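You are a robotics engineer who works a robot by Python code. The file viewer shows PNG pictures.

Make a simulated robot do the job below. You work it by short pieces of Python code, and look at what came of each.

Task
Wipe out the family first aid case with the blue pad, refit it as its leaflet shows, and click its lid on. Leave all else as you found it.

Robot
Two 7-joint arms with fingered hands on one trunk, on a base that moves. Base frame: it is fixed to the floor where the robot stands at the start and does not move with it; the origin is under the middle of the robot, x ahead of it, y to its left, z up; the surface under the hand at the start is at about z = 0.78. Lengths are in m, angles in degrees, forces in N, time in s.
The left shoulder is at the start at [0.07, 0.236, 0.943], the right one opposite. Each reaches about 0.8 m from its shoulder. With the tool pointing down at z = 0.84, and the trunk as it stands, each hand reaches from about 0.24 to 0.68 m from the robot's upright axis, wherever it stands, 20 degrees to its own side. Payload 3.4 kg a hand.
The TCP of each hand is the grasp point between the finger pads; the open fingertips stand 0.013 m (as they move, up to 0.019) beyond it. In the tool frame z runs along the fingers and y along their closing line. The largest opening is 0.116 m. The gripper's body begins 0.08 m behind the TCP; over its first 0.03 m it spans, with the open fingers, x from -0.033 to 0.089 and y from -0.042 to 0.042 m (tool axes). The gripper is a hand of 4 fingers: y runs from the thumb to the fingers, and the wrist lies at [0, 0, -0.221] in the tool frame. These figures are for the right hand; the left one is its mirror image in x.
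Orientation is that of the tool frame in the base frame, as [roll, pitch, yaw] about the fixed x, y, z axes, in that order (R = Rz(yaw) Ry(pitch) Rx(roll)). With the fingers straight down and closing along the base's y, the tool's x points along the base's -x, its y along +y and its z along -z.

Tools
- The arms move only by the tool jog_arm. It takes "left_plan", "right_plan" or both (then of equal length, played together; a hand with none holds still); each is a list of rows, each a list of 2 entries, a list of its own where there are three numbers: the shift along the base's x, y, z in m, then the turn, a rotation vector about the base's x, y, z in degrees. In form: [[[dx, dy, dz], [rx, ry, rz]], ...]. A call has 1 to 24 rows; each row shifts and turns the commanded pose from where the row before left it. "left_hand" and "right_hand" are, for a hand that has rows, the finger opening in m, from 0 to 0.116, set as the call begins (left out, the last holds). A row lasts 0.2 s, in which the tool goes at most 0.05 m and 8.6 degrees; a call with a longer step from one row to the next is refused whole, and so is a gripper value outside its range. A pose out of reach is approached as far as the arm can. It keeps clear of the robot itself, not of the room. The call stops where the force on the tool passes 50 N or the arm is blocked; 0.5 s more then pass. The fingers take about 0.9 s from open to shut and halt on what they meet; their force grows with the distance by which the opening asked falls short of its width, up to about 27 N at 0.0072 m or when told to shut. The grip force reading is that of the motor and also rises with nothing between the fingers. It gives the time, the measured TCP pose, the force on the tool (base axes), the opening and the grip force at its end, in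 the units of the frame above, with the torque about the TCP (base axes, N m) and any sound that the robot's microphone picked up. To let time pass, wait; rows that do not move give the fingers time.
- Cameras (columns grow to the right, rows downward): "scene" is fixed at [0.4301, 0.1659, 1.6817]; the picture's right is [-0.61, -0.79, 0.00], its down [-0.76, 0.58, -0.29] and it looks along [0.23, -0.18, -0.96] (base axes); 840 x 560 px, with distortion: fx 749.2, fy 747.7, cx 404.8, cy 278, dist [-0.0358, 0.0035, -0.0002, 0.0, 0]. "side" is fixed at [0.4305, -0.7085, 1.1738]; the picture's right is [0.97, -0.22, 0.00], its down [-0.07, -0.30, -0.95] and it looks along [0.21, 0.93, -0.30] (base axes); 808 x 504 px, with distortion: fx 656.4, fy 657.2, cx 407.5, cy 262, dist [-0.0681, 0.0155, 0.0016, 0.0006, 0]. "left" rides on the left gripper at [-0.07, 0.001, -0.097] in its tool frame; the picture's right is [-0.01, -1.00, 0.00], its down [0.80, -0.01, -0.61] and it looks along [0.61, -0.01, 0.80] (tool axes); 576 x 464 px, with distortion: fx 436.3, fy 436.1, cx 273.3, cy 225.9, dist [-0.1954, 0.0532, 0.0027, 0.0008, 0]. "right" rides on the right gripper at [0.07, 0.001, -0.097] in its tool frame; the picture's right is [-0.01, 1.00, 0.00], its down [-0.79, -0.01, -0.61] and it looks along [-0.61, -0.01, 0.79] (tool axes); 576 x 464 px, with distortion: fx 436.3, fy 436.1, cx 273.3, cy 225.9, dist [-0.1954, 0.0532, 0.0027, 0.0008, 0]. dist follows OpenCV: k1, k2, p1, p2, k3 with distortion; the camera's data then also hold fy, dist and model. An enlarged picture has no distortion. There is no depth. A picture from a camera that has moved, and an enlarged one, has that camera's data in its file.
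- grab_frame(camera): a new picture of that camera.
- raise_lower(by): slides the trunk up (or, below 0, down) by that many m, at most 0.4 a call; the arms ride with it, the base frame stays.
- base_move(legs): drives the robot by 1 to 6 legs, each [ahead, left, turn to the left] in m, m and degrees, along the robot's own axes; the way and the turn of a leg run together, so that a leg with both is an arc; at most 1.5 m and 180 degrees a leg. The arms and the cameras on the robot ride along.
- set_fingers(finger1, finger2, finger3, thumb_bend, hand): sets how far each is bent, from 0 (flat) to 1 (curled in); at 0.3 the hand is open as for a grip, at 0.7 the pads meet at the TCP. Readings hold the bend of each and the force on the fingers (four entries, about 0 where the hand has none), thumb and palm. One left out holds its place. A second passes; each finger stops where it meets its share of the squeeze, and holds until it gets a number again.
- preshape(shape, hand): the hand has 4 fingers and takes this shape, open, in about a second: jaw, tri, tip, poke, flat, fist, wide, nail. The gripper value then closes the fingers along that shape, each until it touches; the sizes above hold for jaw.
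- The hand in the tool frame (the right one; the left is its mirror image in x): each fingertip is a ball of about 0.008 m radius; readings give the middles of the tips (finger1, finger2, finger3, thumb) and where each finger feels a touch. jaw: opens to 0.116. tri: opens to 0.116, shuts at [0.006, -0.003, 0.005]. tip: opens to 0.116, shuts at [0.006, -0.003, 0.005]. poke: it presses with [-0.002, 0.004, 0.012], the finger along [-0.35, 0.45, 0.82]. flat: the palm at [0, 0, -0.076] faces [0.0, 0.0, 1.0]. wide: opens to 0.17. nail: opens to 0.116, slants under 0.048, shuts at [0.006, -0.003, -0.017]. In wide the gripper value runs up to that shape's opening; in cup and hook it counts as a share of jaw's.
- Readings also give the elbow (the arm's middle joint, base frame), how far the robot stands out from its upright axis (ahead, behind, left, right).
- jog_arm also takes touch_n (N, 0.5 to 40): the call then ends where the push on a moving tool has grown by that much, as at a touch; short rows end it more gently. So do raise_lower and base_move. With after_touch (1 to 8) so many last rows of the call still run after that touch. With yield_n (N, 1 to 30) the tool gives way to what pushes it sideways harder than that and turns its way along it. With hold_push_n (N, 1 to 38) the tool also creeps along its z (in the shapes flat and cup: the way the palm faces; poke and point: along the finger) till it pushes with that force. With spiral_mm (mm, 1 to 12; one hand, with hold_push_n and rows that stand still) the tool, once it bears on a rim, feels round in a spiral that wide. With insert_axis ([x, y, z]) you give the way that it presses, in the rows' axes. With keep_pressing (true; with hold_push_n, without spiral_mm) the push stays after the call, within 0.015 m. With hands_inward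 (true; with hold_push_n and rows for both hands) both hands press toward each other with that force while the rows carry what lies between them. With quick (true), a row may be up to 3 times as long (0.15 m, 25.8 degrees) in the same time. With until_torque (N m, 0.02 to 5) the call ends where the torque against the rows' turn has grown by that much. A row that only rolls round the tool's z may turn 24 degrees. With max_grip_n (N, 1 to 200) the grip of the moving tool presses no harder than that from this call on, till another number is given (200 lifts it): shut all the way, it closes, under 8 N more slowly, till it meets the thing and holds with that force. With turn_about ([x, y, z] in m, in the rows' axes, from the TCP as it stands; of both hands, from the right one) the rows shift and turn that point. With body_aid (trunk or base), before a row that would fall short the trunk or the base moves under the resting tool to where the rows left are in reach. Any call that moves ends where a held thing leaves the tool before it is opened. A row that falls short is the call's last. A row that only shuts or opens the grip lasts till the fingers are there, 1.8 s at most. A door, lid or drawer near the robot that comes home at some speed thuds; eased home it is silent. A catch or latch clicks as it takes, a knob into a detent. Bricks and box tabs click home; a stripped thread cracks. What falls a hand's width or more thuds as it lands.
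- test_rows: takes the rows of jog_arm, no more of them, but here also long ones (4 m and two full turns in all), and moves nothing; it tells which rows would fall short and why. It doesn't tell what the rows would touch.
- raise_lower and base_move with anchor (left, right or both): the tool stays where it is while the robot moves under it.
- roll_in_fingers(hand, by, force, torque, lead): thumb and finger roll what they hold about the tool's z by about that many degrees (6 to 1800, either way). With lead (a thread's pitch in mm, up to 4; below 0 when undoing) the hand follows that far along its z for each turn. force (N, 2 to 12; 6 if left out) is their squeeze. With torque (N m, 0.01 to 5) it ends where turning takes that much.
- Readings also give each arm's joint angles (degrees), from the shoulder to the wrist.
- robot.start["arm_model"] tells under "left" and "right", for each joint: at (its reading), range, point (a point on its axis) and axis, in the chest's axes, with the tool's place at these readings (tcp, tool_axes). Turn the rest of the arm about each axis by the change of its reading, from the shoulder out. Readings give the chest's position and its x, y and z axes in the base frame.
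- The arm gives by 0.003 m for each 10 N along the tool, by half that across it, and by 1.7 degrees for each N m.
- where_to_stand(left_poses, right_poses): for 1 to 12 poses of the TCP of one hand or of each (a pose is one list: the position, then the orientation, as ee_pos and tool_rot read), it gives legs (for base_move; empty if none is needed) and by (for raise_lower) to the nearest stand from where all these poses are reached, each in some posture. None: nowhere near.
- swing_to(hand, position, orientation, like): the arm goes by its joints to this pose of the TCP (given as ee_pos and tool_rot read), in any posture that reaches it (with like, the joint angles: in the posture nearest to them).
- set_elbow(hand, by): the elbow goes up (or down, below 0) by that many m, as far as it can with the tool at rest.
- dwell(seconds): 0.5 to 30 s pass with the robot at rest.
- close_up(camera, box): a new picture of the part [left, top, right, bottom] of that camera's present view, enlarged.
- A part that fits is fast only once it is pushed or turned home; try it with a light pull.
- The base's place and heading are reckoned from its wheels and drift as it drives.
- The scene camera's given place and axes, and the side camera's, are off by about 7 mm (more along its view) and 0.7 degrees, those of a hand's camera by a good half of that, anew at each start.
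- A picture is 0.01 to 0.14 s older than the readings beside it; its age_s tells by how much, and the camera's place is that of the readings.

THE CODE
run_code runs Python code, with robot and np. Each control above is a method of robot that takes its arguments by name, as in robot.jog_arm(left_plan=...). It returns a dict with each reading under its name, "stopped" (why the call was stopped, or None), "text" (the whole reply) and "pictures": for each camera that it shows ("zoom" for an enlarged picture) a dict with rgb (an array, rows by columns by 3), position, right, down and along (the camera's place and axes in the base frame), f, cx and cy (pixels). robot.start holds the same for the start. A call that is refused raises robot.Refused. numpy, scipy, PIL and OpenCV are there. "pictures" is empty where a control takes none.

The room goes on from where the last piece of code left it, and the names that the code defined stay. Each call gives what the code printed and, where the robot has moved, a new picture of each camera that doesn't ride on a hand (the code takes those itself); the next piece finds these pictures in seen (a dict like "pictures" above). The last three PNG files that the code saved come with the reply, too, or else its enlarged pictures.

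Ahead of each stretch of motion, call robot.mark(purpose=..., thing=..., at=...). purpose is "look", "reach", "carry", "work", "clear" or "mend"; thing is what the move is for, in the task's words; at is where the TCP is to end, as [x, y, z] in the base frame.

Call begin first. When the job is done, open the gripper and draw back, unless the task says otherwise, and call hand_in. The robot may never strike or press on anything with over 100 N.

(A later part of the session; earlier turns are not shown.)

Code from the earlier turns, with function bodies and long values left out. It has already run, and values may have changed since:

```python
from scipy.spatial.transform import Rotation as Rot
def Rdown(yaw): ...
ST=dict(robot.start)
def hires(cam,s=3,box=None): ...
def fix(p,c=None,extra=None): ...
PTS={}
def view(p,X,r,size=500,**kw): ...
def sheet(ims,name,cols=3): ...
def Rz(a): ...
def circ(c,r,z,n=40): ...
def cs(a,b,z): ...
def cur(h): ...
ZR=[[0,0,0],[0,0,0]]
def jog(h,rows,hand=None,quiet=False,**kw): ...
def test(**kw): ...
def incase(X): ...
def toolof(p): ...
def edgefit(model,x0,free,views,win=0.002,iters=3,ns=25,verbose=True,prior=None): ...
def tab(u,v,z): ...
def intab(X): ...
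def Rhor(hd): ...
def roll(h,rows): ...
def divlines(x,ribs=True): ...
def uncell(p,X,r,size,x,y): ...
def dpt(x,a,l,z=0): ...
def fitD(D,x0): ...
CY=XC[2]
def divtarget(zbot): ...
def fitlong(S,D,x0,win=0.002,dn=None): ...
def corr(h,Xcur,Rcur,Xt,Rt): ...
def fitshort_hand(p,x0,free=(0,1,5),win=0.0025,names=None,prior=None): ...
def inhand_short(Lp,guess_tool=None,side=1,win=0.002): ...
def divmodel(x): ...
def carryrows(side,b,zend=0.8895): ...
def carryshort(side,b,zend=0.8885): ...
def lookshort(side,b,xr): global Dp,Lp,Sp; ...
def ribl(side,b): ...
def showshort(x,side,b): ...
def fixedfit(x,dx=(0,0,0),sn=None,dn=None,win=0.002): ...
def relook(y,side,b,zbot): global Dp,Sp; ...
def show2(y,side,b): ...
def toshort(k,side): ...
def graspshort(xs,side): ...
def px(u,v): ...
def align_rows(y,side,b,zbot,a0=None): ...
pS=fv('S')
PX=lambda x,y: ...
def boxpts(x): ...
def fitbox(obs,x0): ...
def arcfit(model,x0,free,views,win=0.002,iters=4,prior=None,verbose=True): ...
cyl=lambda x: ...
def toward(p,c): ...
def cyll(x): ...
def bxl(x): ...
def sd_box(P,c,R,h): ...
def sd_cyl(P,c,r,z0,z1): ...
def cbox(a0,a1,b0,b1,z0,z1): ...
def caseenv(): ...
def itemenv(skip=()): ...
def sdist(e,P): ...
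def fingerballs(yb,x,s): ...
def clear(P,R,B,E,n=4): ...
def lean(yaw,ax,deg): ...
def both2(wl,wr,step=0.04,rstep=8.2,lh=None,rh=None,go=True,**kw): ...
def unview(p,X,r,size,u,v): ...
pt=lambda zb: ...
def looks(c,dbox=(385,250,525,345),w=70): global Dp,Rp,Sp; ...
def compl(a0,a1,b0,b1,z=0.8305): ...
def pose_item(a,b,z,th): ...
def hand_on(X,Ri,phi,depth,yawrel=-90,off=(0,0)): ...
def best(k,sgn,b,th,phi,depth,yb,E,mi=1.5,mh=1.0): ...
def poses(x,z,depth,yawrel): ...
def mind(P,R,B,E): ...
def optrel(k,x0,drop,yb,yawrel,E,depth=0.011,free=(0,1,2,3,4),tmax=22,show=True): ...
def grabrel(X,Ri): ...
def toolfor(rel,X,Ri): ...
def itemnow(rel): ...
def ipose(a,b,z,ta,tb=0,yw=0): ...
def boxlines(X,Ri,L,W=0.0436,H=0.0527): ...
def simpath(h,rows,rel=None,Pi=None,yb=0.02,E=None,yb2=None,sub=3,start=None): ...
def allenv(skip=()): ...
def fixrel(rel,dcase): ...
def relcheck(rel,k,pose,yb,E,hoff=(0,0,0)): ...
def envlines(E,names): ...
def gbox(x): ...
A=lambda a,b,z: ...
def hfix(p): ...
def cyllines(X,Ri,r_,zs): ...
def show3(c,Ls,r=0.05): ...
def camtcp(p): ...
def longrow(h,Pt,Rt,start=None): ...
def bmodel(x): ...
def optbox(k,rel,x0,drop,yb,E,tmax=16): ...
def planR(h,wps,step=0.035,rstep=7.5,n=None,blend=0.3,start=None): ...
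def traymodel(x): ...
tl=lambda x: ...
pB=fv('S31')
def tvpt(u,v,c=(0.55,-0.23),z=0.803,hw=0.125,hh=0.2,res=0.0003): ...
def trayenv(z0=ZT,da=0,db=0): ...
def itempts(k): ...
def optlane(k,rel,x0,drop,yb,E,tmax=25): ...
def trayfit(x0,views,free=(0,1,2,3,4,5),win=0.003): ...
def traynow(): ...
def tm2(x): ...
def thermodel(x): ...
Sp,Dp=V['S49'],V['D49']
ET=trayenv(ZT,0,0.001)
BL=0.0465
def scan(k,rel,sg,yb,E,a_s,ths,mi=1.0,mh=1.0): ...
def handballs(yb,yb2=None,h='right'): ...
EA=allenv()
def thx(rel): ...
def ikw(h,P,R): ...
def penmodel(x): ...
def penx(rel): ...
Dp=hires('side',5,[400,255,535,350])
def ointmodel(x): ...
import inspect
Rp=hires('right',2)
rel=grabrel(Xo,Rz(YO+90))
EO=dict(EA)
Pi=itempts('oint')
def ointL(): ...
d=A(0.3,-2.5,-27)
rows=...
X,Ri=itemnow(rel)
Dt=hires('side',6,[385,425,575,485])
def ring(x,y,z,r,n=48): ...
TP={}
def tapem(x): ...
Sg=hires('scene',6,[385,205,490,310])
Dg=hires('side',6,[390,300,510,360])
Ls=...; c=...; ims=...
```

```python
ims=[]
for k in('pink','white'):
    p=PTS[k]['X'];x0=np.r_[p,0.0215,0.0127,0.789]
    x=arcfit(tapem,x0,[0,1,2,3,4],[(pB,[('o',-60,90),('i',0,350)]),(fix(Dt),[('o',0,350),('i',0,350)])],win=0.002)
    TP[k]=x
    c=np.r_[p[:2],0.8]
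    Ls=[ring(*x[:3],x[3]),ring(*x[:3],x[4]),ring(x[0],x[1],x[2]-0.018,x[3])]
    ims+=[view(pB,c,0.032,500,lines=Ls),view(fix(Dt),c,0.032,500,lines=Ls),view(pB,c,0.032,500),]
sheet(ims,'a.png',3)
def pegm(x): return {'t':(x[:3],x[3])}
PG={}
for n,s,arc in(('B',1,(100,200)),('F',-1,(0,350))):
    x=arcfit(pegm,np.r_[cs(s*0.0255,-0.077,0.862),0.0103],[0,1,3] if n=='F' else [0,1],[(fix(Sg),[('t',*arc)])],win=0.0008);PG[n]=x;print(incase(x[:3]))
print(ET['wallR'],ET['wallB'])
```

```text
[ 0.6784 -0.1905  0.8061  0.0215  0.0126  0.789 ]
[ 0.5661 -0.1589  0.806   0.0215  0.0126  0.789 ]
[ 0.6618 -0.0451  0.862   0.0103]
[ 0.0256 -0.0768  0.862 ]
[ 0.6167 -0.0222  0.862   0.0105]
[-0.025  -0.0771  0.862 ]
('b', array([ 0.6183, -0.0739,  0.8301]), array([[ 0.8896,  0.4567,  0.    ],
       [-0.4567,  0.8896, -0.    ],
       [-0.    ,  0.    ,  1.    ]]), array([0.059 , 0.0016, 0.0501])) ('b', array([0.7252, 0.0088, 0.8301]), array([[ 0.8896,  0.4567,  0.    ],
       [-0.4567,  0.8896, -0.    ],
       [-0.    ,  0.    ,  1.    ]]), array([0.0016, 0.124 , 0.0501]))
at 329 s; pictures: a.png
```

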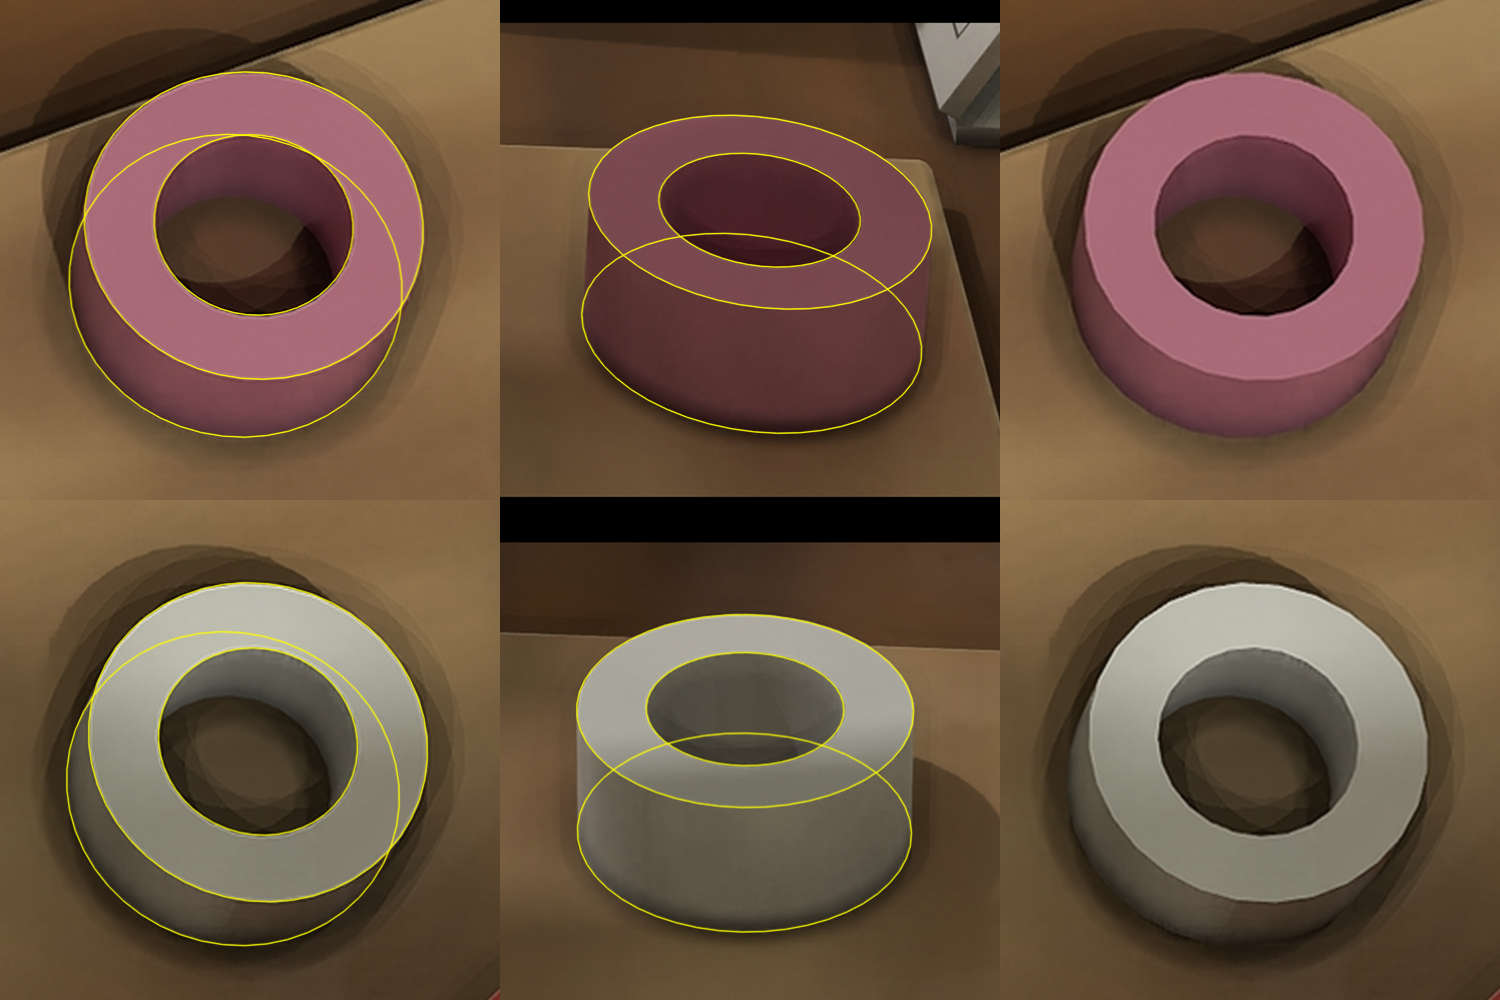

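```python
E8={k:v for k,v in EO.items() if k in('wallB','wallF','wallR','rimB','rimF','rimR','cross','tab','tfloor','leaflet','pen','thermo')}
PB=np.r_[PG['B'][:2],0];PF=np.r_[PG['F'][:2],0]
for nm,Pg in(('B',PB),('F',PF)):
    E=dict(E8)
    if nm=='F':E['pink']=('c',PB,0.0215,0.847,0.865)
    for yaw in(243,273,288,303,318,325,333,340,348):
        o=[]
        for zb in(0.847,0.851,0.855):
            Pt=Pg+[0,0,zb+0.013+0.0045]
            o.append((zb,clear(Pt,Rdown(yaw),handballs(0.0195),E,2),clear(Pt,Rdown(yaw),handballs(0.0245),E,1)))
        print(nm,yaw,o)
```

```text
B 243 [(0.847, {'wallB': -10.3, 'rimB': -1.4}, {'wallB': -10.1}), (0.851, {'wallB': -8.3, 'rimB': 1.7}, {'wallB': -10.1}), (0.855, {'wallB': -6.4, 'rimB': 5.2}, {'wallB': -9.8})]
B 273 [(0.847, {'wallB': -8.9, 'rimB': -4.0}, {'wallB': -9.1}), (0.851, {'wallB': -8.9, 'rimB': 0.0}, {'wallB': -9.1}), (0.855, {'wallB': -8.9, 'wallR': 3.6}, {'wallB': -9.1})]
B 288 [(0.847, {'wallB': -9.3, 'rimB': -4.0}, {'wallB': -9.1}), (0.851, {'wallB': -9.3, 'wallR': -0.7}, {'wallB': -9.1}), (0.855, {'wallB': -9.3, 'wallR': 0.5}, {'wallB': -9.1})]
B 303 [(0.847, {'wallB': -10.4, 'wallR': -4.1}, {'wallB': -9.7}), (0.851, {'wallB': -9.0, 'wallR': -1.7}, {'wallB': -9.7}), (0.855, {'wallB': -9.0, 'wallR': -0.3}, {'wallB': -9.7})]
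B 318 [(0.847, {'wallB': -5.4, 'rimB': -3.7}, {'wallB': -6.5}), (0.851, {'wallB': -5.2, 'wallR': -0.7}, {'wallB': -6.4}), (0.855, {'wallB': -4.2, 'wallR': 0.9}, {'wallB': -5.4})]
B 325 [(0.847, {'rimB': -2.7, 'wallB': -2.2}, {'wallR': -5.5}), (0.851, {'wallB': -2.0, 'wallR': 0.4}, {'wallR': -3.2}), (0.855, {'wallB': -1.3, 'wallR': 2.3}, {'wallB': -2.0})]
B 333 [(0.847, {'rimB': -1.0, 'wallR': 0.4}, {'wallR': -3.7}), (0.851, {'rimB': 1.9, 'wallB': 2.0}, {'wallR': -1.1}), (0.855, {'wallB': 2.2, 'wallR': 4.4}, {'wallR': 0.3})]
B 340 [(0.847, {'rimB': -2.6, 'wallB': -1.9}, {'wallR': -5.4}), (0.851, {'wallB': -1.7, 'wallR': 0.5}, {'wallR': -3.0}), (0.855, {'wallB': -1.1, 'wallR': 2.4}, {'wallB': -1.6})]
B 348 [(0.847, {'wallB': -5.6, 'rimB': -3.7}, {'wallB': -6.7}), (0.851, {'wallB': -5.4, 'wallR': -0.7}, {'wallB': -6.5}), (0.855, {'wallB': -4.3, 'wallR': 0.9}, {'wallB': -5.6})]
F 243 [(0.847, {'wallF': -9.7, 'rimF': -0.9}, {'wallF': -10.5}), (0.851, {'wallF': -8.3, 'rimF': 2.0}, {'wallF': -10.5}), (0.855, {'wallF': -5.9, 'rimF': 5.4}, {'wallF': -9.8})]
F 273 [(0.847, {'wallF': -9.4, 'pink': -8.0}, {'pink': -9.7}), (0.851, {'wallF': -9.4, 'pink': -4.8}, {'pink': -9.5}), (0.855, {'wallF': -9.4, 'pink': -3.8}, {'wallF': -8.5})]
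F 288 [(0.847, {'wallF': -9.9, 'pink': -8.0}, {'pink': -9.8}), (0.851, {'wallF': -9.9, 'pink': -6.6}, {'pink': -9.5}), (0.855, {'wallF': -9.8, 'pink': -5.0}, {'wallF': -9.1})]
F 303 [(0.847, {'wallF': -10.4, 'pink': -5.3}, {'wallF': -10.3}), (0.851, {'wallF': -8.4, 'pink': -4.5}, {'wallF': -10.3}), (0.855, {'wallF': -8.4, 'pink': -3.5}, {'wallF': -9.8})]
F 318 [(0.847, {'wallF': -5.0, 'rimF': -3.4}, {'wallR': -6.5}), (0.851, {'wallF': -4.7, 'wallR': -0.8}, {'wallF': -5.8}), (0.855, {'wallF': -3.6, 'wallR': 0.7}, {'wallF': -4.8})]
F 325 [(0.847, {'rimF': -2.3, 'wallR': -2.0}, {'wallR': -5.7}), (0.851, {'wallF': -1.4, 'wallR': 0.2}, {'wallR': -3.4}), (0.855, {'wallF': -0.8, 'wallR': 2.1}, {'wallR': -1.7})]
F 333 [(0.847, {'rimF': -0.5, 'wallR': 0.1}, {'wallR': -3.9}), (0.851, {'wallR': 1.9, 'rimF': 2.3}, {'wallR': -1.3}), (0.855, {'wallF': 2.7, 'wallR': 4.1}, {'wallR': 0.1})]
F 340 [(0.847, {'rimF': -2.2, 'wallR': -1.8}, {'wallR': -5.6}), (0.851, {'wallF': -1.1, 'wallR': 0.3}, {'wallR': -3.3}), (0.855, {'wallF': -0.5, 'wallR': 2.2}, {'wallR': -1.6})]
F 348 [(0.847, {'wallF': -5.1, 'rimF': -3.5}, {'wallR': -6.5}), (0.851, {'wallF': -4.8, 'wallR': -0.9}, {'wallF': -6.0}), (0.855, {'wallF': -3.8, 'wallR': 0.6}, {'wallF': -5.0})]
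at 329 s; pictures: none, as the robot has not moved
```

```python
P_,R=cur('right')
robot.mark(purpose='clear',thing='ointment tube',at=(P_+[0,0,0.045]).round(4).tolist())
print(ZR)
jog('right',[ZR,ZR] if not isinstance(ZR[0][0],list) else ZR,hand=0.0265)
c=cs(0,BL,0.862)
looks(c,(380,235,540,350),w=90)
sheet([view(q,c,0.085,520) for q in(hfix(Rp),fix(Sp),fix(Dp))],'a.png',3)
```

```text
[[0, 0, 0], [0, 0, 0]]
t=330.0 stopped=None
 right: p=[0.6991 0.0867 0.8759] rot=[179.9, 0.0, -117.5] F=[0.4, 1.2, 0.4] T=[0.01, -0.02, 0.03] gap=0.0251 grip=0.0 q=[78.6, 2.1, -93.5, 64.6, -98.7, 81.5, 74.5]
  ! ["right joints allow a turn about the tool's z of: [100.0, -240.0]"]
at 330 s; pictures: scene, side, a.png
```

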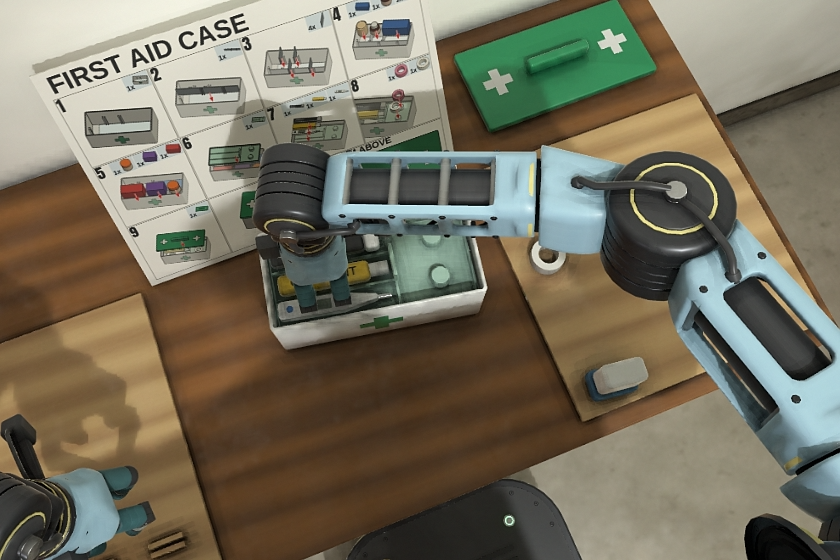

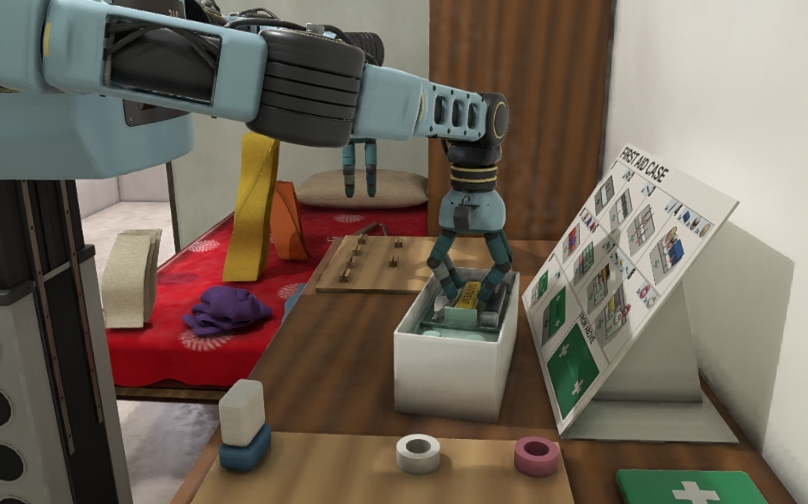

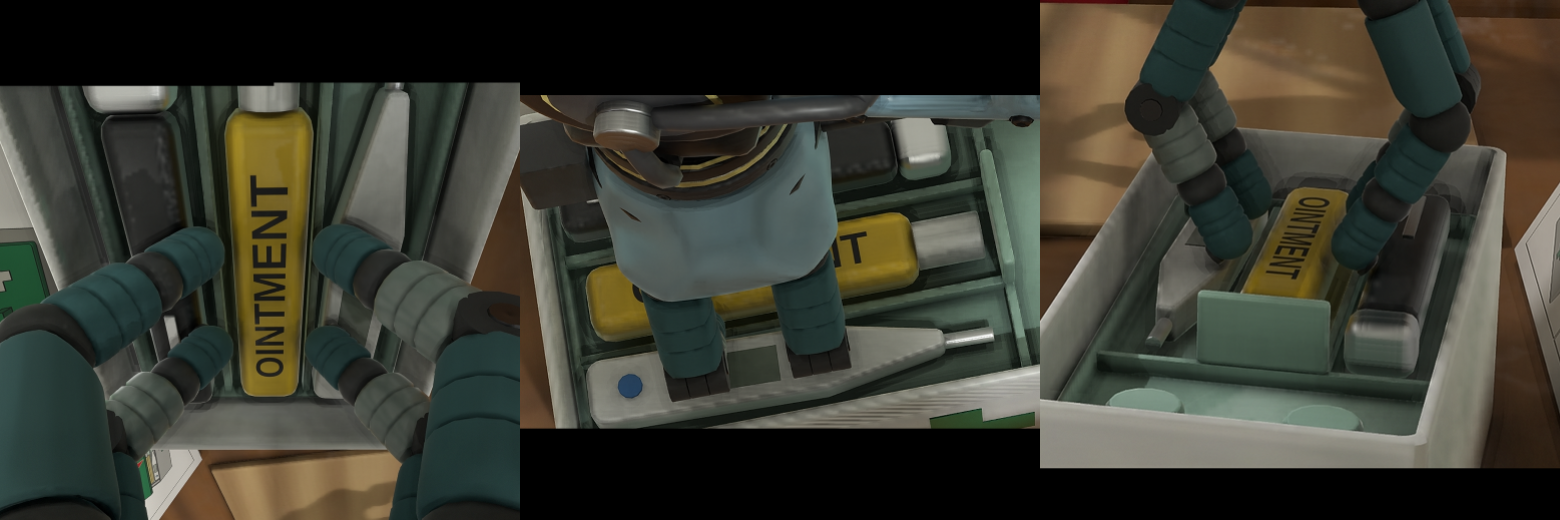

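```python
EO['pen']=cbox(0.0215,0.0405,-0.019,0.112,0.847,0.866);EO['oint']=cbox(-0.013,0.011,-0.019,0.112,0.847,0.8645)
EB=dict(EO);EB['pinkT']=('c',np.r_[TP['pink'][:2],0],0.0215,0.788,0.806);EB['whiteT']=('c',np.r_[TP['white'][:2],0],0.0215,0.788,0.806)
gp=np.r_[TP['pink'][:2],0.8050]
for yw in(270,290,310,333): print(yw,clear(gp,Rdown(yw),handballs(0.033),EB,4))
P_,R=cur('right')
r1=[[[0,0,0.012],[0,0,0]],[[0,0,0.022],[0,0,0]]]
P1=P_+[0,0,0.034]
YP=292
w=[(np.r_[P_[:2]+0.15*(gp[:2]-P_[:2]),0.922],None),(np.r_[P_[:2]+0.8*(gp[:2]-P_[:2]),0.918],None),(gp+[0,0,0.055],YP),(gp,YP)]
r2=planR('right',w,step=0.035,start=(P1,R))
print(len(r2));simpath('right',r2,None,None,0.033,EB,start=(P1,R));print(np.round([r[0]+r[1] for r in r2],3))
test(right_plan=r1+r2)
```

```text
270 {'leaflet': 2.4, 'pinkT': 8.1, 'wallB': 37.2, 'wallR': 37.2}
290 {'leaflet': -1.6, 'pinkT': 8.1, 'wallB': 39.0, 'wallR': 39.0}
310 {'leaflet': -4.1, 'pinkT': 8.1, 'wallB': 43.1, 'wallR': 43.1}
333 {'leaflet': 3.7, 'pinkT': 8.1, 'wallB': 27.7, 'wallR': 27.7}
16
0:wallB 26; 1:wallB 26; 2:wallB 28; 3:wallB 29; 4:wallR 32; 5:wallR 26; 6:wallR 22; 7:wallR 20; 8:wallR 21; 9:wallB 28; 10:wallB 38; 11:leaflet 32; 12:leaflet 28; 13:leaflet 20; 14:leaflet 4; 15:leaflet -2
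[[-0.001 -0.019  0.006  0.     0.     0.   ]
 [-0.002 -0.032  0.006  0.     0.     0.   ]
 [-0.002 -0.033 -0.001  0.     0.     0.   ]
 [-0.002 -0.033 -0.001  0.     0.     0.   ]
 [-0.002 -0.033 -0.001  0.     0.     0.   ]
 [-0.002 -0.033 -0.001  0.     0.     0.   ]
 [-0.002 -0.031 -0.003 -0.    -0.003  1.368]
 [-0.001 -0.013 -0.006 -0.001 -0.015  7.113]
 [-0.001 -0.011 -0.01  -0.001 -0.015  7.113]
 [-0.001 -0.008 -0.008 -0.001 -0.015  7.113]
 [-0.001 -0.008 -0.008 -0.001 -0.015  7.113]
 [-0.001 -0.008 -0.008 -0.001 -0.015  7.113]
 [-0.    -0.007 -0.007 -0.001 -0.015  7.113]
 [-0.001 -0.007 -0.016 -0.001 -0.011  5.456]
 [-0.    -0.001 -0.033  0.     0.     0.   ]
 [ 0.     0.    -0.013  0.     0.     0.   ]]
every row is in reach
right fingertips at the last pose, as now bent (base frame): [[0.665, -0.217, 0.801], [0.651, -0.182, 0.802], [0.688, -0.167, 0.802], [0.703, -0.201, 0.802]]
at 330 s; pictures: scene, side
```

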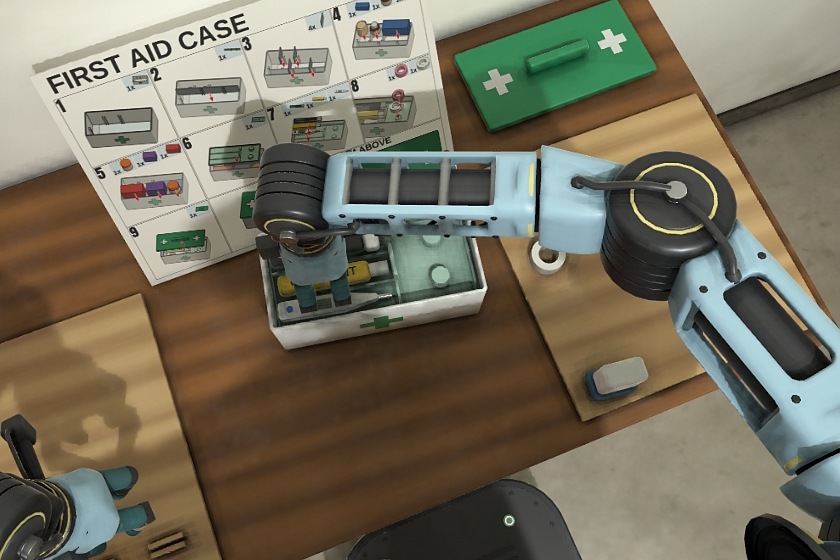

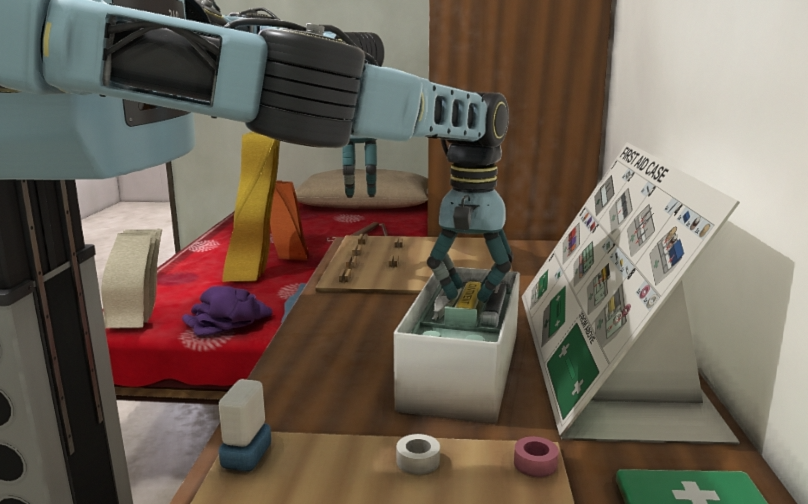

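```python
Dl=hires('side',4,[520,330,640,450])
print(intab(np.r_[TP['pink'][:3]]))
c=tab(0.735,0.03,0.79)
t=Rz(-16)@np.array([np.cos(np.radians(58)),0,np.sin(np.radians(58))])
def leafm(x):
    u,v,ang,z=x
    t=Rz(-16)@np.array([np.cos(np.radians(ang)),0,np.sin(np.radians(ang))]);o=tab(u,v,z)
    return {'r':(o,o+t*0.13),'b':(o,tab(u,v+0.12,z))}
xl=np.array([0.735,0.02,58,0.782])
Ls=[np.array(l) for l in leafm(xl).values()]
sheet([view(fix(Dl),c+[0,0,0.03],0.07,700,lines=Ls),view(pS,c+[0,0,0.03],0.07,700,lines=Ls)],'a.png',2)
```

```text
[0.7046 0.0039 0.8061]
at 330 s; pictures: a.png
```

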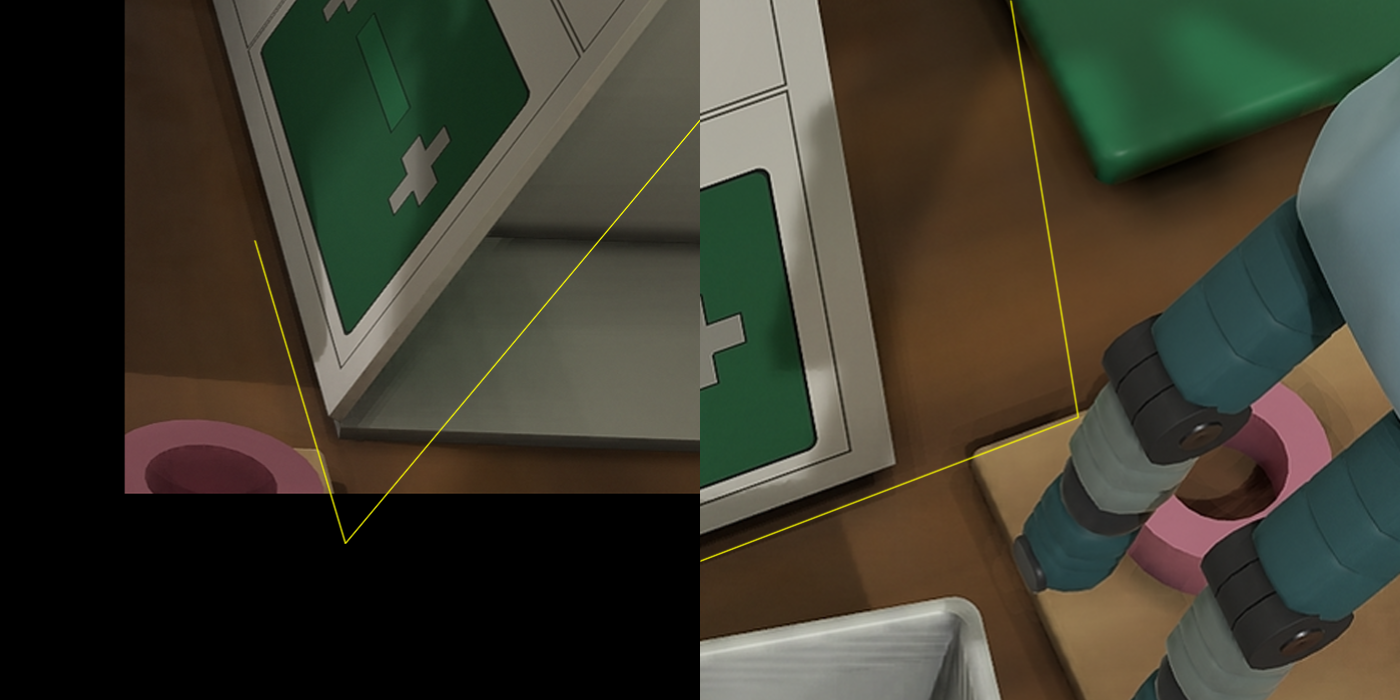

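```python
def un(p,c,r,sz,uv):
    return unview(p,c,r,sz,uv)
Ls=[np.array(l) for l in leafm([0.741,0.058,58,0.785]).values()]
sheet([view(fix(Dl),c+[0,0,0.03],0.07,700,lines=Ls),view(pS,c+[0,0,0.03],0.07,700,lines=Ls)],'a.png',2)
n=Rz(-16)@np.array([-np.sin(np.radians(58)),0,np.cos(np.radians(58))])
LF=('b',tab(0.738,0.055+0.22,0.7805)+t*0.16,np.stack([n,np.cross(t,n),t],1),np.array([0.003,0.22,0.16]))
for E in(EB,EO,EA,E8):E['leaflet']=LF
for yw in(270,290,310,333): print(yw,clear(gp,Rdown(yw),handballs(0.033),EB,4))
YP=300
w=[(np.r_[P_[:2]+0.15*(gp[:2]-P_[:2]),0.922],250),(np.r_[P_[:2]+0.8*(gp[:2]-P_[:2]),0.915],290),(gp+[0,0,0.055],YP),(gp,YP)]
r2=planR('right',w,step=0.033,start=(P1,R))
print(len(r2));simpath('right',r2,None,None,0.033,EB,start=(P1,R));print(np.round([r[0]+r[1] for r in r2],3))
```

```text
270 {'pinkT': 8.1, 'leaflet': 16.9, 'wallB': 37.2, 'wallR': 37.2}
290 {'pinkT': 8.1, 'leaflet': 18.6, 'wallB': 39.0, 'wallR': 39.0}
310 {'pinkT': 8.1, 'leaflet': 18.6, 'wallB': 43.1, 'wallR': 43.1}
333 {'pinkT': 8.1, 'leaflet': 16.6, 'wallB': 27.7, 'wallR': 27.7}
13
0:wallB 26; 1:wallB 26; 2:wallB 28; 3:wallB 26; 4:wallB 26; 5:wallR 24; 6:wallR 23; 7:wallR 24; 8:wallB 32; 9:wallB 35; 10:pinkT 32; 11:pinkT 9; 12:pinkT 8
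[[-0.001 -0.018  0.005 -0.017 -0.039  3.181]
 [-0.002 -0.03   0.006 -0.022 -0.05   4.093]
 [-0.002 -0.024 -0.001 -0.001 -0.003  6.867]
 [-0.002 -0.031 -0.001  0.     0.     6.79 ]
 [-0.002 -0.031 -0.001 -0.    -0.     6.79 ]
 [-0.002 -0.031 -0.001  0.     0.     6.79 ]
 [-0.002 -0.031 -0.001  0.    -0.     6.79 ]
 [-0.002 -0.022 -0.003  0.    -0.     6.599]
 [-0.002 -0.025 -0.017 -0.     0.     3.073]
 [-0.002 -0.022 -0.022  0.    -0.     3.925]
 [-0.001 -0.014 -0.026 -0.    -0.     2.604]
 [-0.    -0.    -0.031  0.     0.     0.   ]
 [ 0.     0.    -0.012  0.     0.     0.   ]]
at 330 s; pictures: a.png
```

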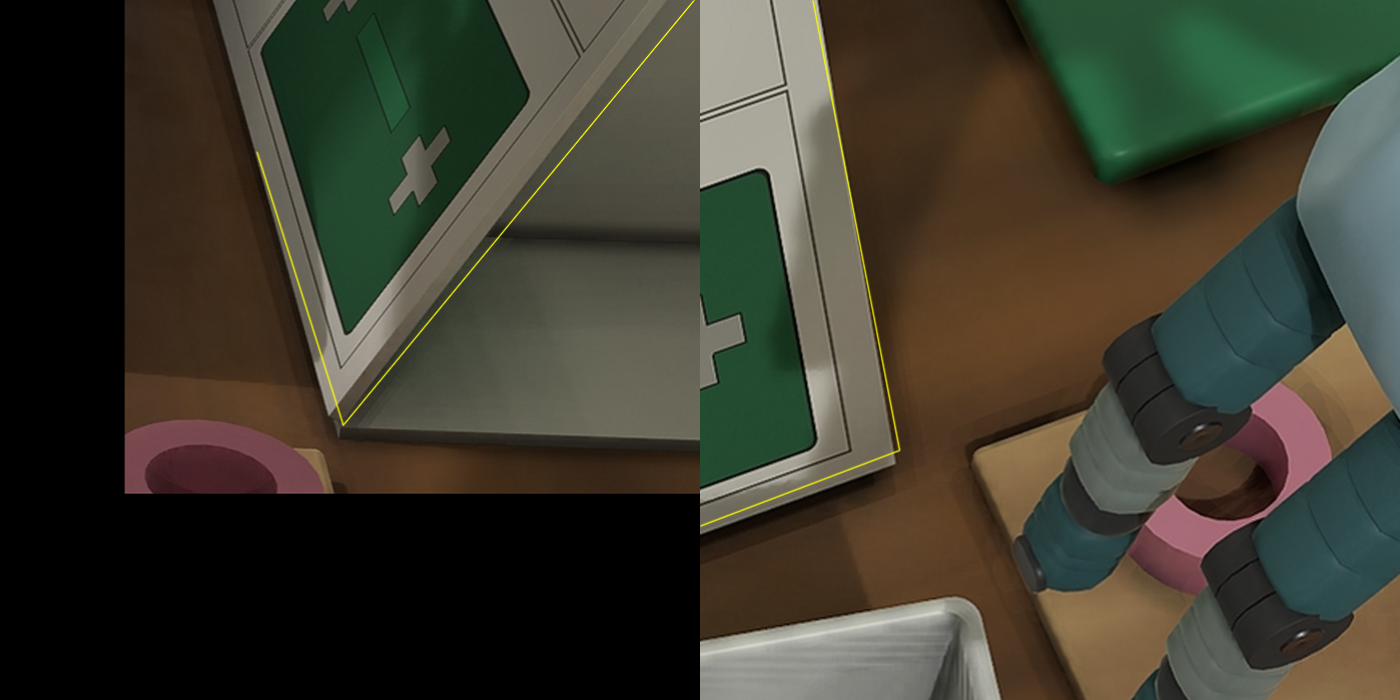

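```python
jog('right',r1,quiet=True)
robot.mark(purpose='reach',thing='pink tape roll',at=gp.round(4).tolist())
r2b=r2[:-2];dz=r2[-1][0][2]+r2[-2][0][2];dxy=np.array(r2[-2][0])*[1,1,0]
r2b+=[[(dxy+[0,0,dz*0.45]).tolist(),[0,0,0]],[[0,0,dz*0.35],[0,0,0]],[[0,0,dz*0.2],[0,0,0]]]
jog('right',r2b,hand=0.05)
Rp=hires('right',2);Dt=hires('side',5,[480,400,600,490])
x=TP['pink'];Ls=[ring(*x[:3],x[3]),ring(*x[:3],x[4]),ring(x[0],x[1],0.788,x[3])]
print(camtcp(Rp)-gp,cur('right')[0]-gp)
sheet([view(hfix(Rp),x[:3],0.05,700,lines=Ls),view(fix(Dt),x[:3],0.05,700,lines=Ls)],'a.png',2)
```

```text
! ["right joints allow a turn about the tool's z of: [100.0, -240.0]"]
t=334.5 stopped=None
 right: p=[ 0.6776 -0.1929  0.8061] rot=[-179.6, 0.0, -59.9] F=[-0.1, -0.1, 0.3] T=[-0.01, 0.0, 0.03] gap=0.0499 grip=0.1 q=[72.5, 34.6, -94.1, 66.0, -97.8, 70.9, -13.3]
  ! ["right joints allow a turn about the tool's z of: [190.0, -150.0]"]
[-0.0003 -0.     -0.0007] [-0.0008 -0.0024  0.0011]
at 334 s; pictures: scene, side, a.png
```

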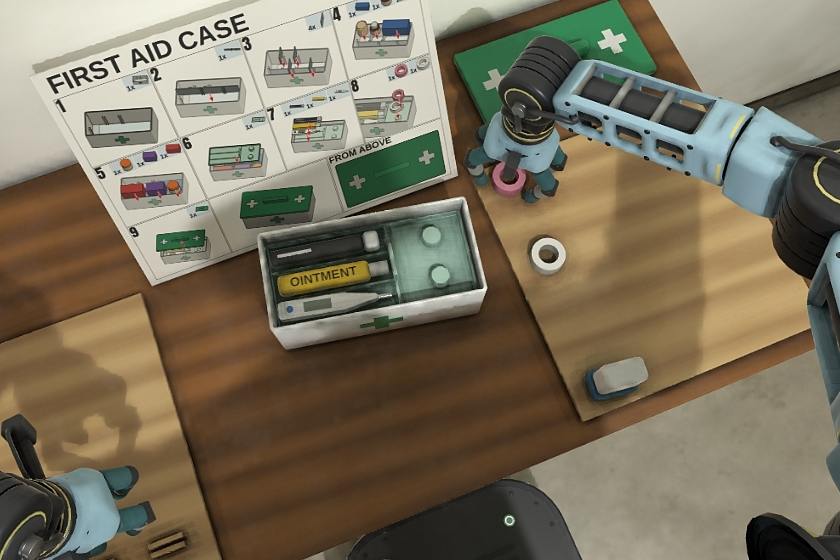

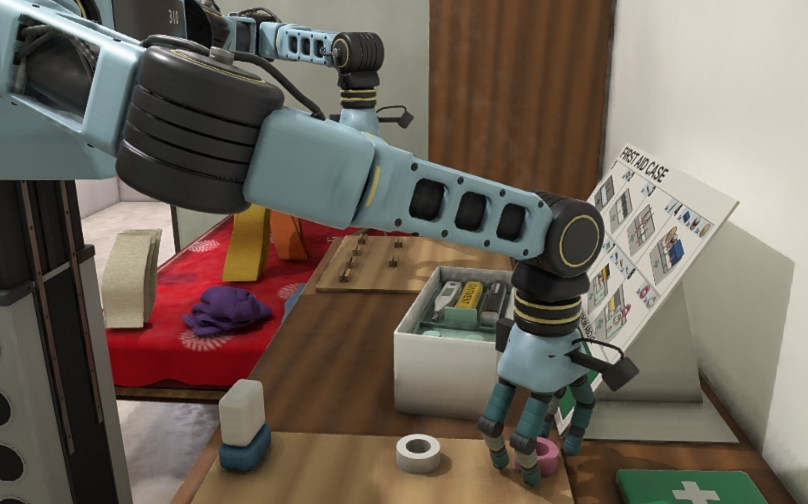

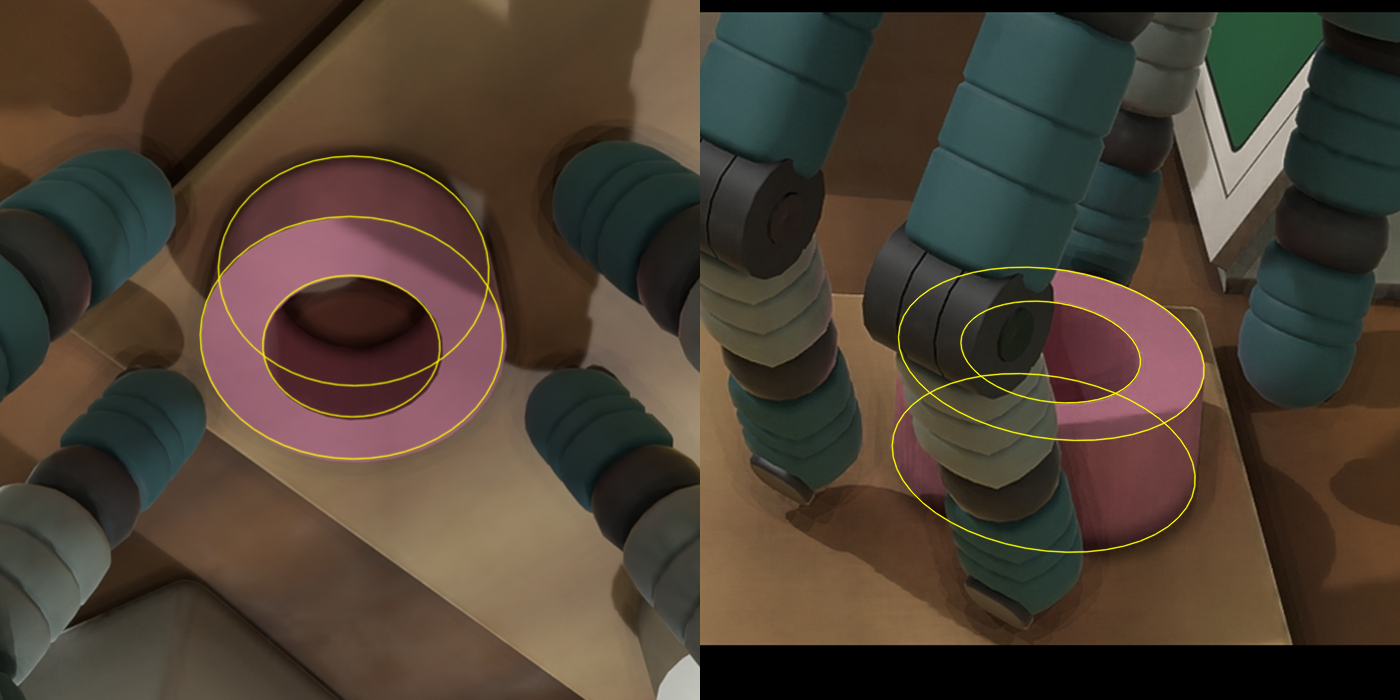

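```python
P_,R=cur('right')
d=(gp-P_)*[1,1,0]*0.6
jog('right',[[d.tolist(),[0,0,0]],ZR],hand=0,max_grip_n=8)
print(ST['right_fingertips'] if 'right_fingertips' in ST else [k for k in ST if k.startswith('right')])
def tapefit(Rp,x0):
    q=hfix(Rp)
    P_,R=toolof(Rp);y0=np.degrees(np.arctan2(R[1,0],R[0,0]))
    x=arcfit(tapem,x0,[0,1,2],[(q,[('i',0,350),('o',y0-20,y0+20),('o',y0+160,y0+200),('o',y0+75,y0+105),('o',y0-105,y0-75)])],win=0.002,verbose=False)
    return x
Rp=hires('right',2);Dt=hires('side',5,[480,400,600,490])
x=tapefit(Rp,TP['pink']);P_,R=cur('right');print(x,R.T@(x[:3]-P_))
Ls=[ring(*x[:3],x[3]),ring(*x[:3],x[4]),ring(x[0],x[1],x[2]-0.018,x[3])]
sheet([view(hfix(Rp),x[:3],0.05,700,lines=Ls),view(fix(Dt),x[:3],0.05,700,lines=Ls)],'a.png',2)
```

```text
t=335.4 stopped=None
 right: p=[ 0.678  -0.1893  0.806 ] rot=[-179.5, -0.2, -59.9] F=[0.7, -0.6, -0.2] T=[0.04, -0.01, -0.05] gap=0.0272 grip=0.0 q=[72.5, 34.4, -94.1, 65.9, -97.8, 71.0, -13.1]
  ! ["right joints allow a turn about the tool's z of: [180.0, -150.0]"]
[[0.0184, 0.0224, 0.0049], [-0.02, 0.023, 0.0033], [-0.0191, -0.0222, 0.005], [0.0182, -0.0204, 0.0042]]
[ 0.6776 -0.189   0.8068  0.0215  0.0126  0.789 ] [-0.0005  0.0002 -0.0008]
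at 335 s; pictures: scene, side, a.png
```

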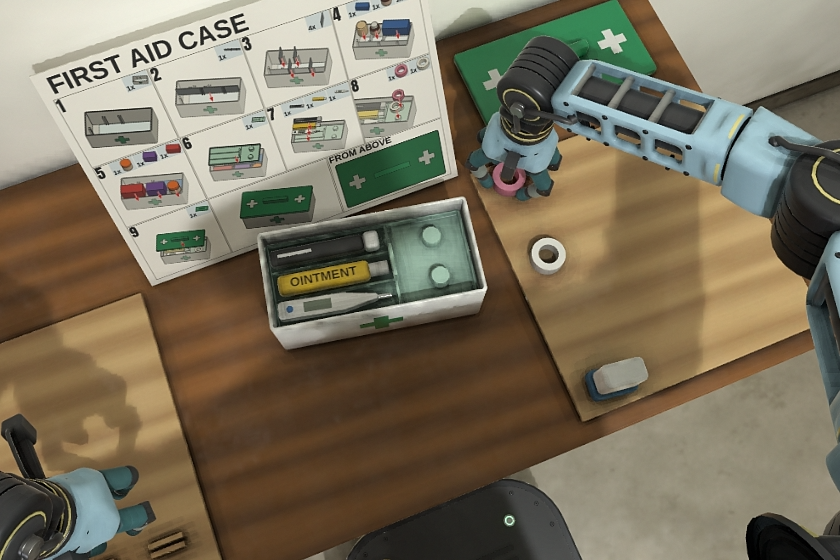

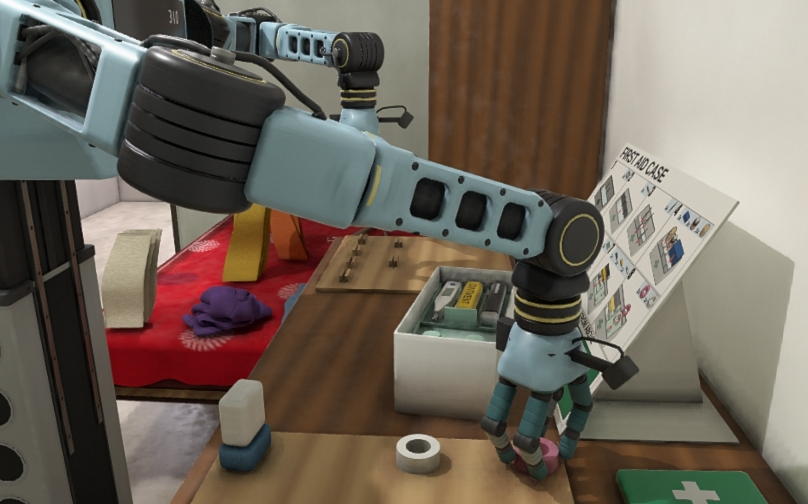

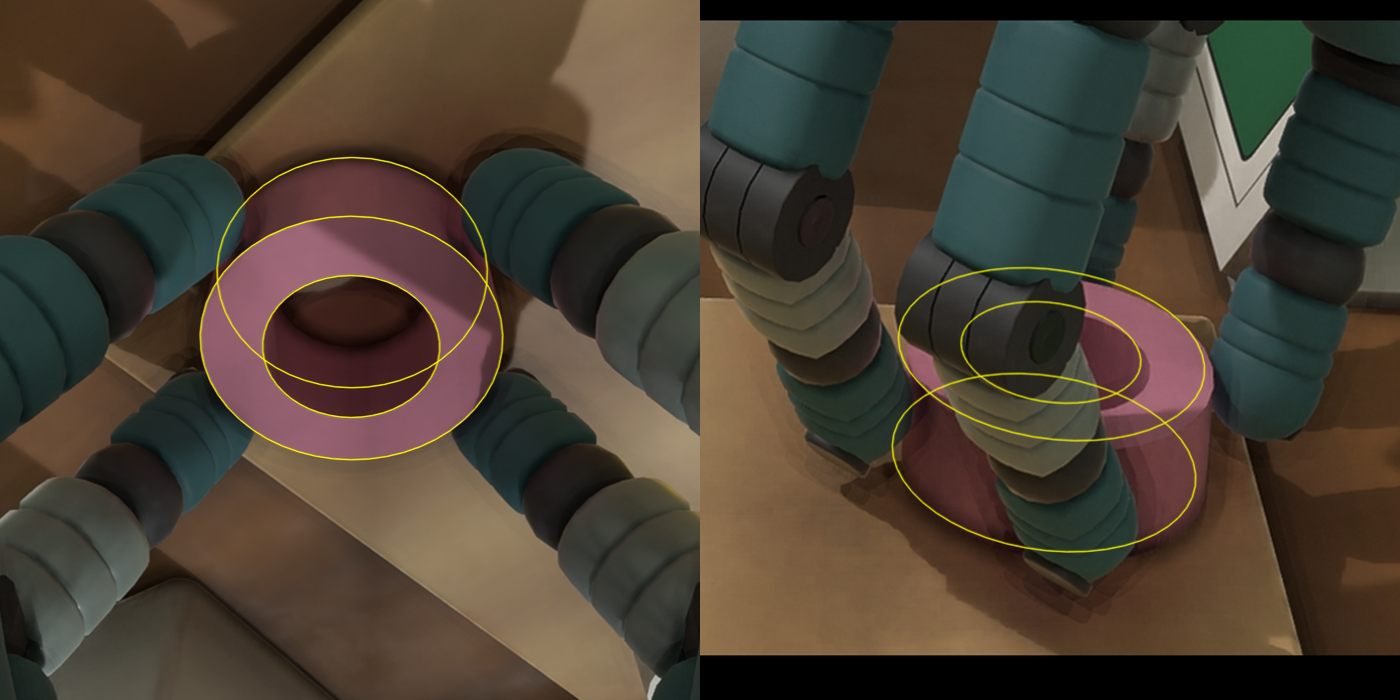

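```python
jog('right',[ZR],hand=0,max_grip_n=8)
print(ST['right_fingertips'],{k:ST[k] for k in ST if k.startswith('right') and ('force' in k or 'touch' in k)})
Rp=hires('right',2)
x=tapefit(Rp,TP['pink']);P_,R=cur('right');print(x,R.T@(x[:3]-P_))
rel=grabrel(x[:3]-[0,0,0.018],Rz(CY+YP-333))
Pi=np.array([[r_*np.cos(a),r_*np.sin(a),z] for r_ in(0.0215,0.0127) for a in np.radians(np.arange(0,360,15)) for z in(0,0.009,0.018)])
X,Ri=ipose(0.0256-0.001,-0.0768,0.886,0)
Pt,Rt=toolfor(rel,X,Ri);print(Pt,Rot.from_matrix(Rt).as_euler('xyz',degrees=True))
w=[(P_+[0,0,0.05],None),(np.r_[P_[:2]+0.25*(Pt[:2]-P_[:2]),0.918],315),(np.r_[P_[:2]+0.8*(Pt[:2]-P_[:2]),0.922],Rt),(Pt,Rt)]
rows=planR('right',w,step=0.03)
print(len(rows));simpath('right',rows,rel,Pi,0.02,EO)
```

```text
t=336.3 stopped=None
 right: p=[ 0.678  -0.1892  0.8059] rot=[-179.5, -0.2, -59.9] F=[0.4, 0.1, -0.4] T=[-0.01, 0.01, 0.01] gap=0.0214 grip=8.0 q=[72.5, 34.4, -94.1, 65.9, -97.9, 71.0, -13.1]
  ! ["right joints allow a turn about the tool's z of: [180.0, -150.0]"]
[[0.0188, 0.0174, 0.0042], [-0.019, 0.0153, 0.003], [-0.0181, -0.0201, 0.0036], [0.0183, -0.0143, 0.0027]] {'right_ft_force': [0.4, 0.1, -0.4], 'right_finger_force': 8.0, 'right_finger forces': [8.2, 3.8, 8.7, 0.0, 2.3, 0.0], 'right_mean force': [-0.23, 0.07, -0.02], 'right_touch': [[0.0139, 0.0154, 0.0041], [-0.0161, 0.0144, 0.0051], [-0.0157, -0.0153, 0.0036], [0.016, -0.0118, 0.0039]]}
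[ 0.6774 -0.1887  0.8071  0.0215  0.0126  0.789 ] [-0.0007  0.0002 -0.0012]
[ 0.6617 -0.0447  0.9028] [-179.5   -0.2  -26.9]
9
0:leaflet 32|leaflet 40; 1:leaflet 39|leaflet 47; 2:wallB 37|wallB 52; 3:wallB 29|wallB 38; 4:wallB 24|wallB 25; 5:wallB 26|wallB 22; 6:wallR 28|wallB 24; 7:wallB 17|wallB 13; 8:wallB 13|wallB 11
at 336 s; pictures: scene, side, 1686_zoom.png, 1687_zoom.png, 1688_zoom.png
```

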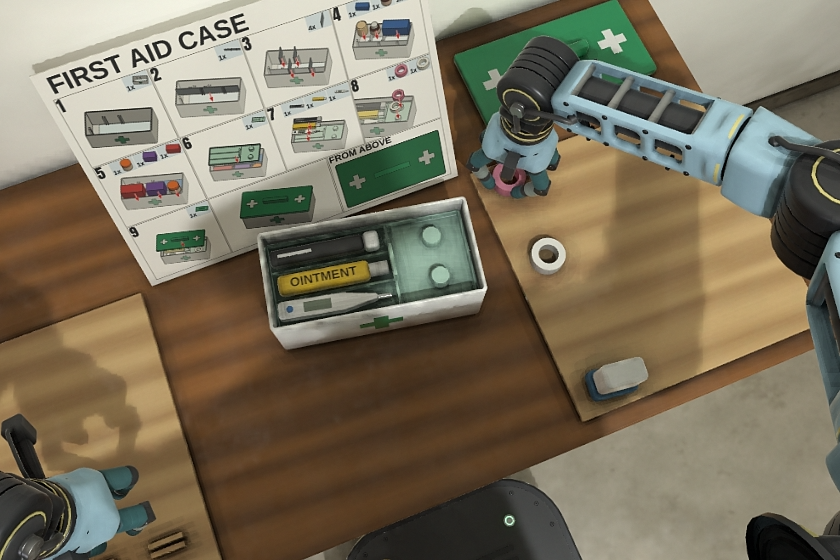

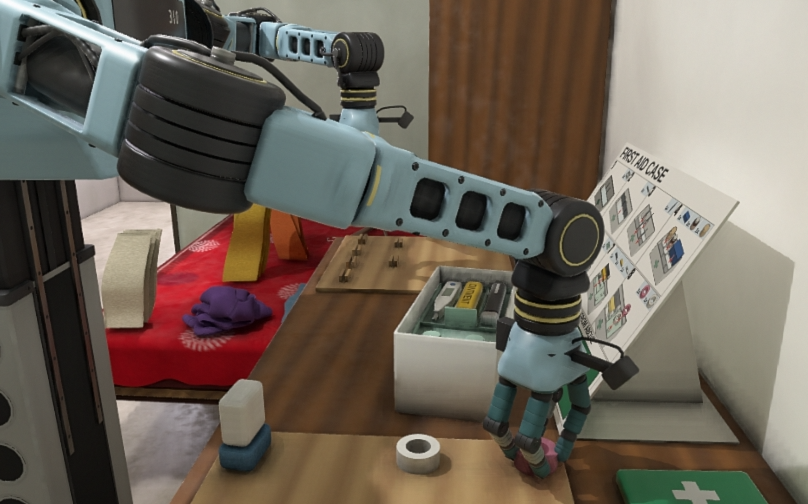

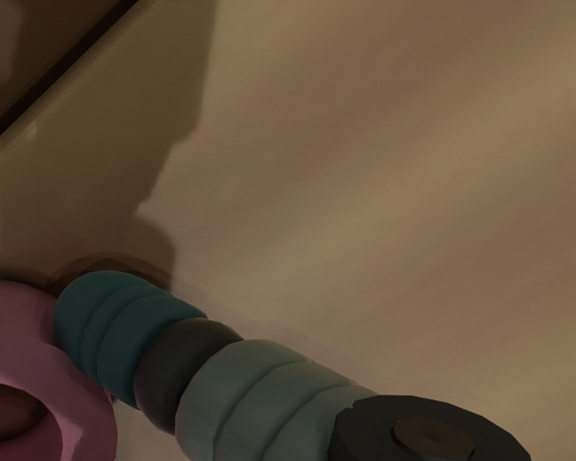

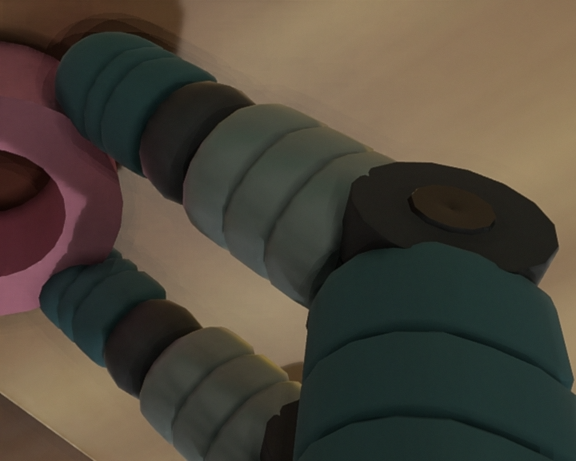

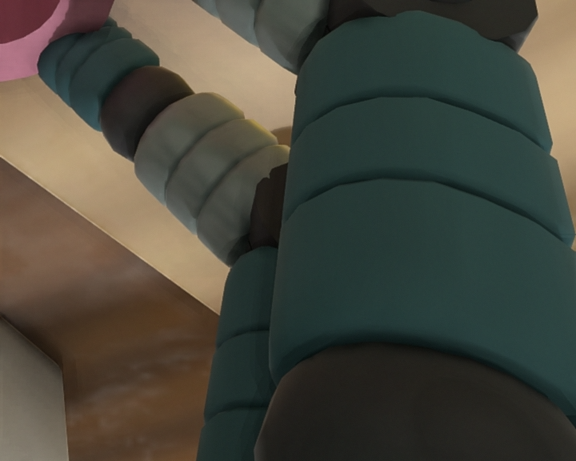

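```python
Dt=hires('side',5,[480,400,600,490]);St=hires('scene',6,[450,130,580,220])
Ls=[ring(*x[:3],x[3]),ring(*x[:3],x[4]),ring(x[0],x[1],x[2]-0.018,x[3])]
sheet([view(hfix(Rp),x[:3],0.045,600,lines=Ls),view(fix(Dt),x[:3],0.045,600,lines=Ls),view(fix(St),x[:3],0.045,600,lines=Ls),view(hfix(Rp),x[:3],0.045,600),view(fix(Dt),x[:3],0.045,600),view(fix(St),x[:3],0.045,600)],'a.png',3)
```

```text
at 336 s; pictures: a.png
```

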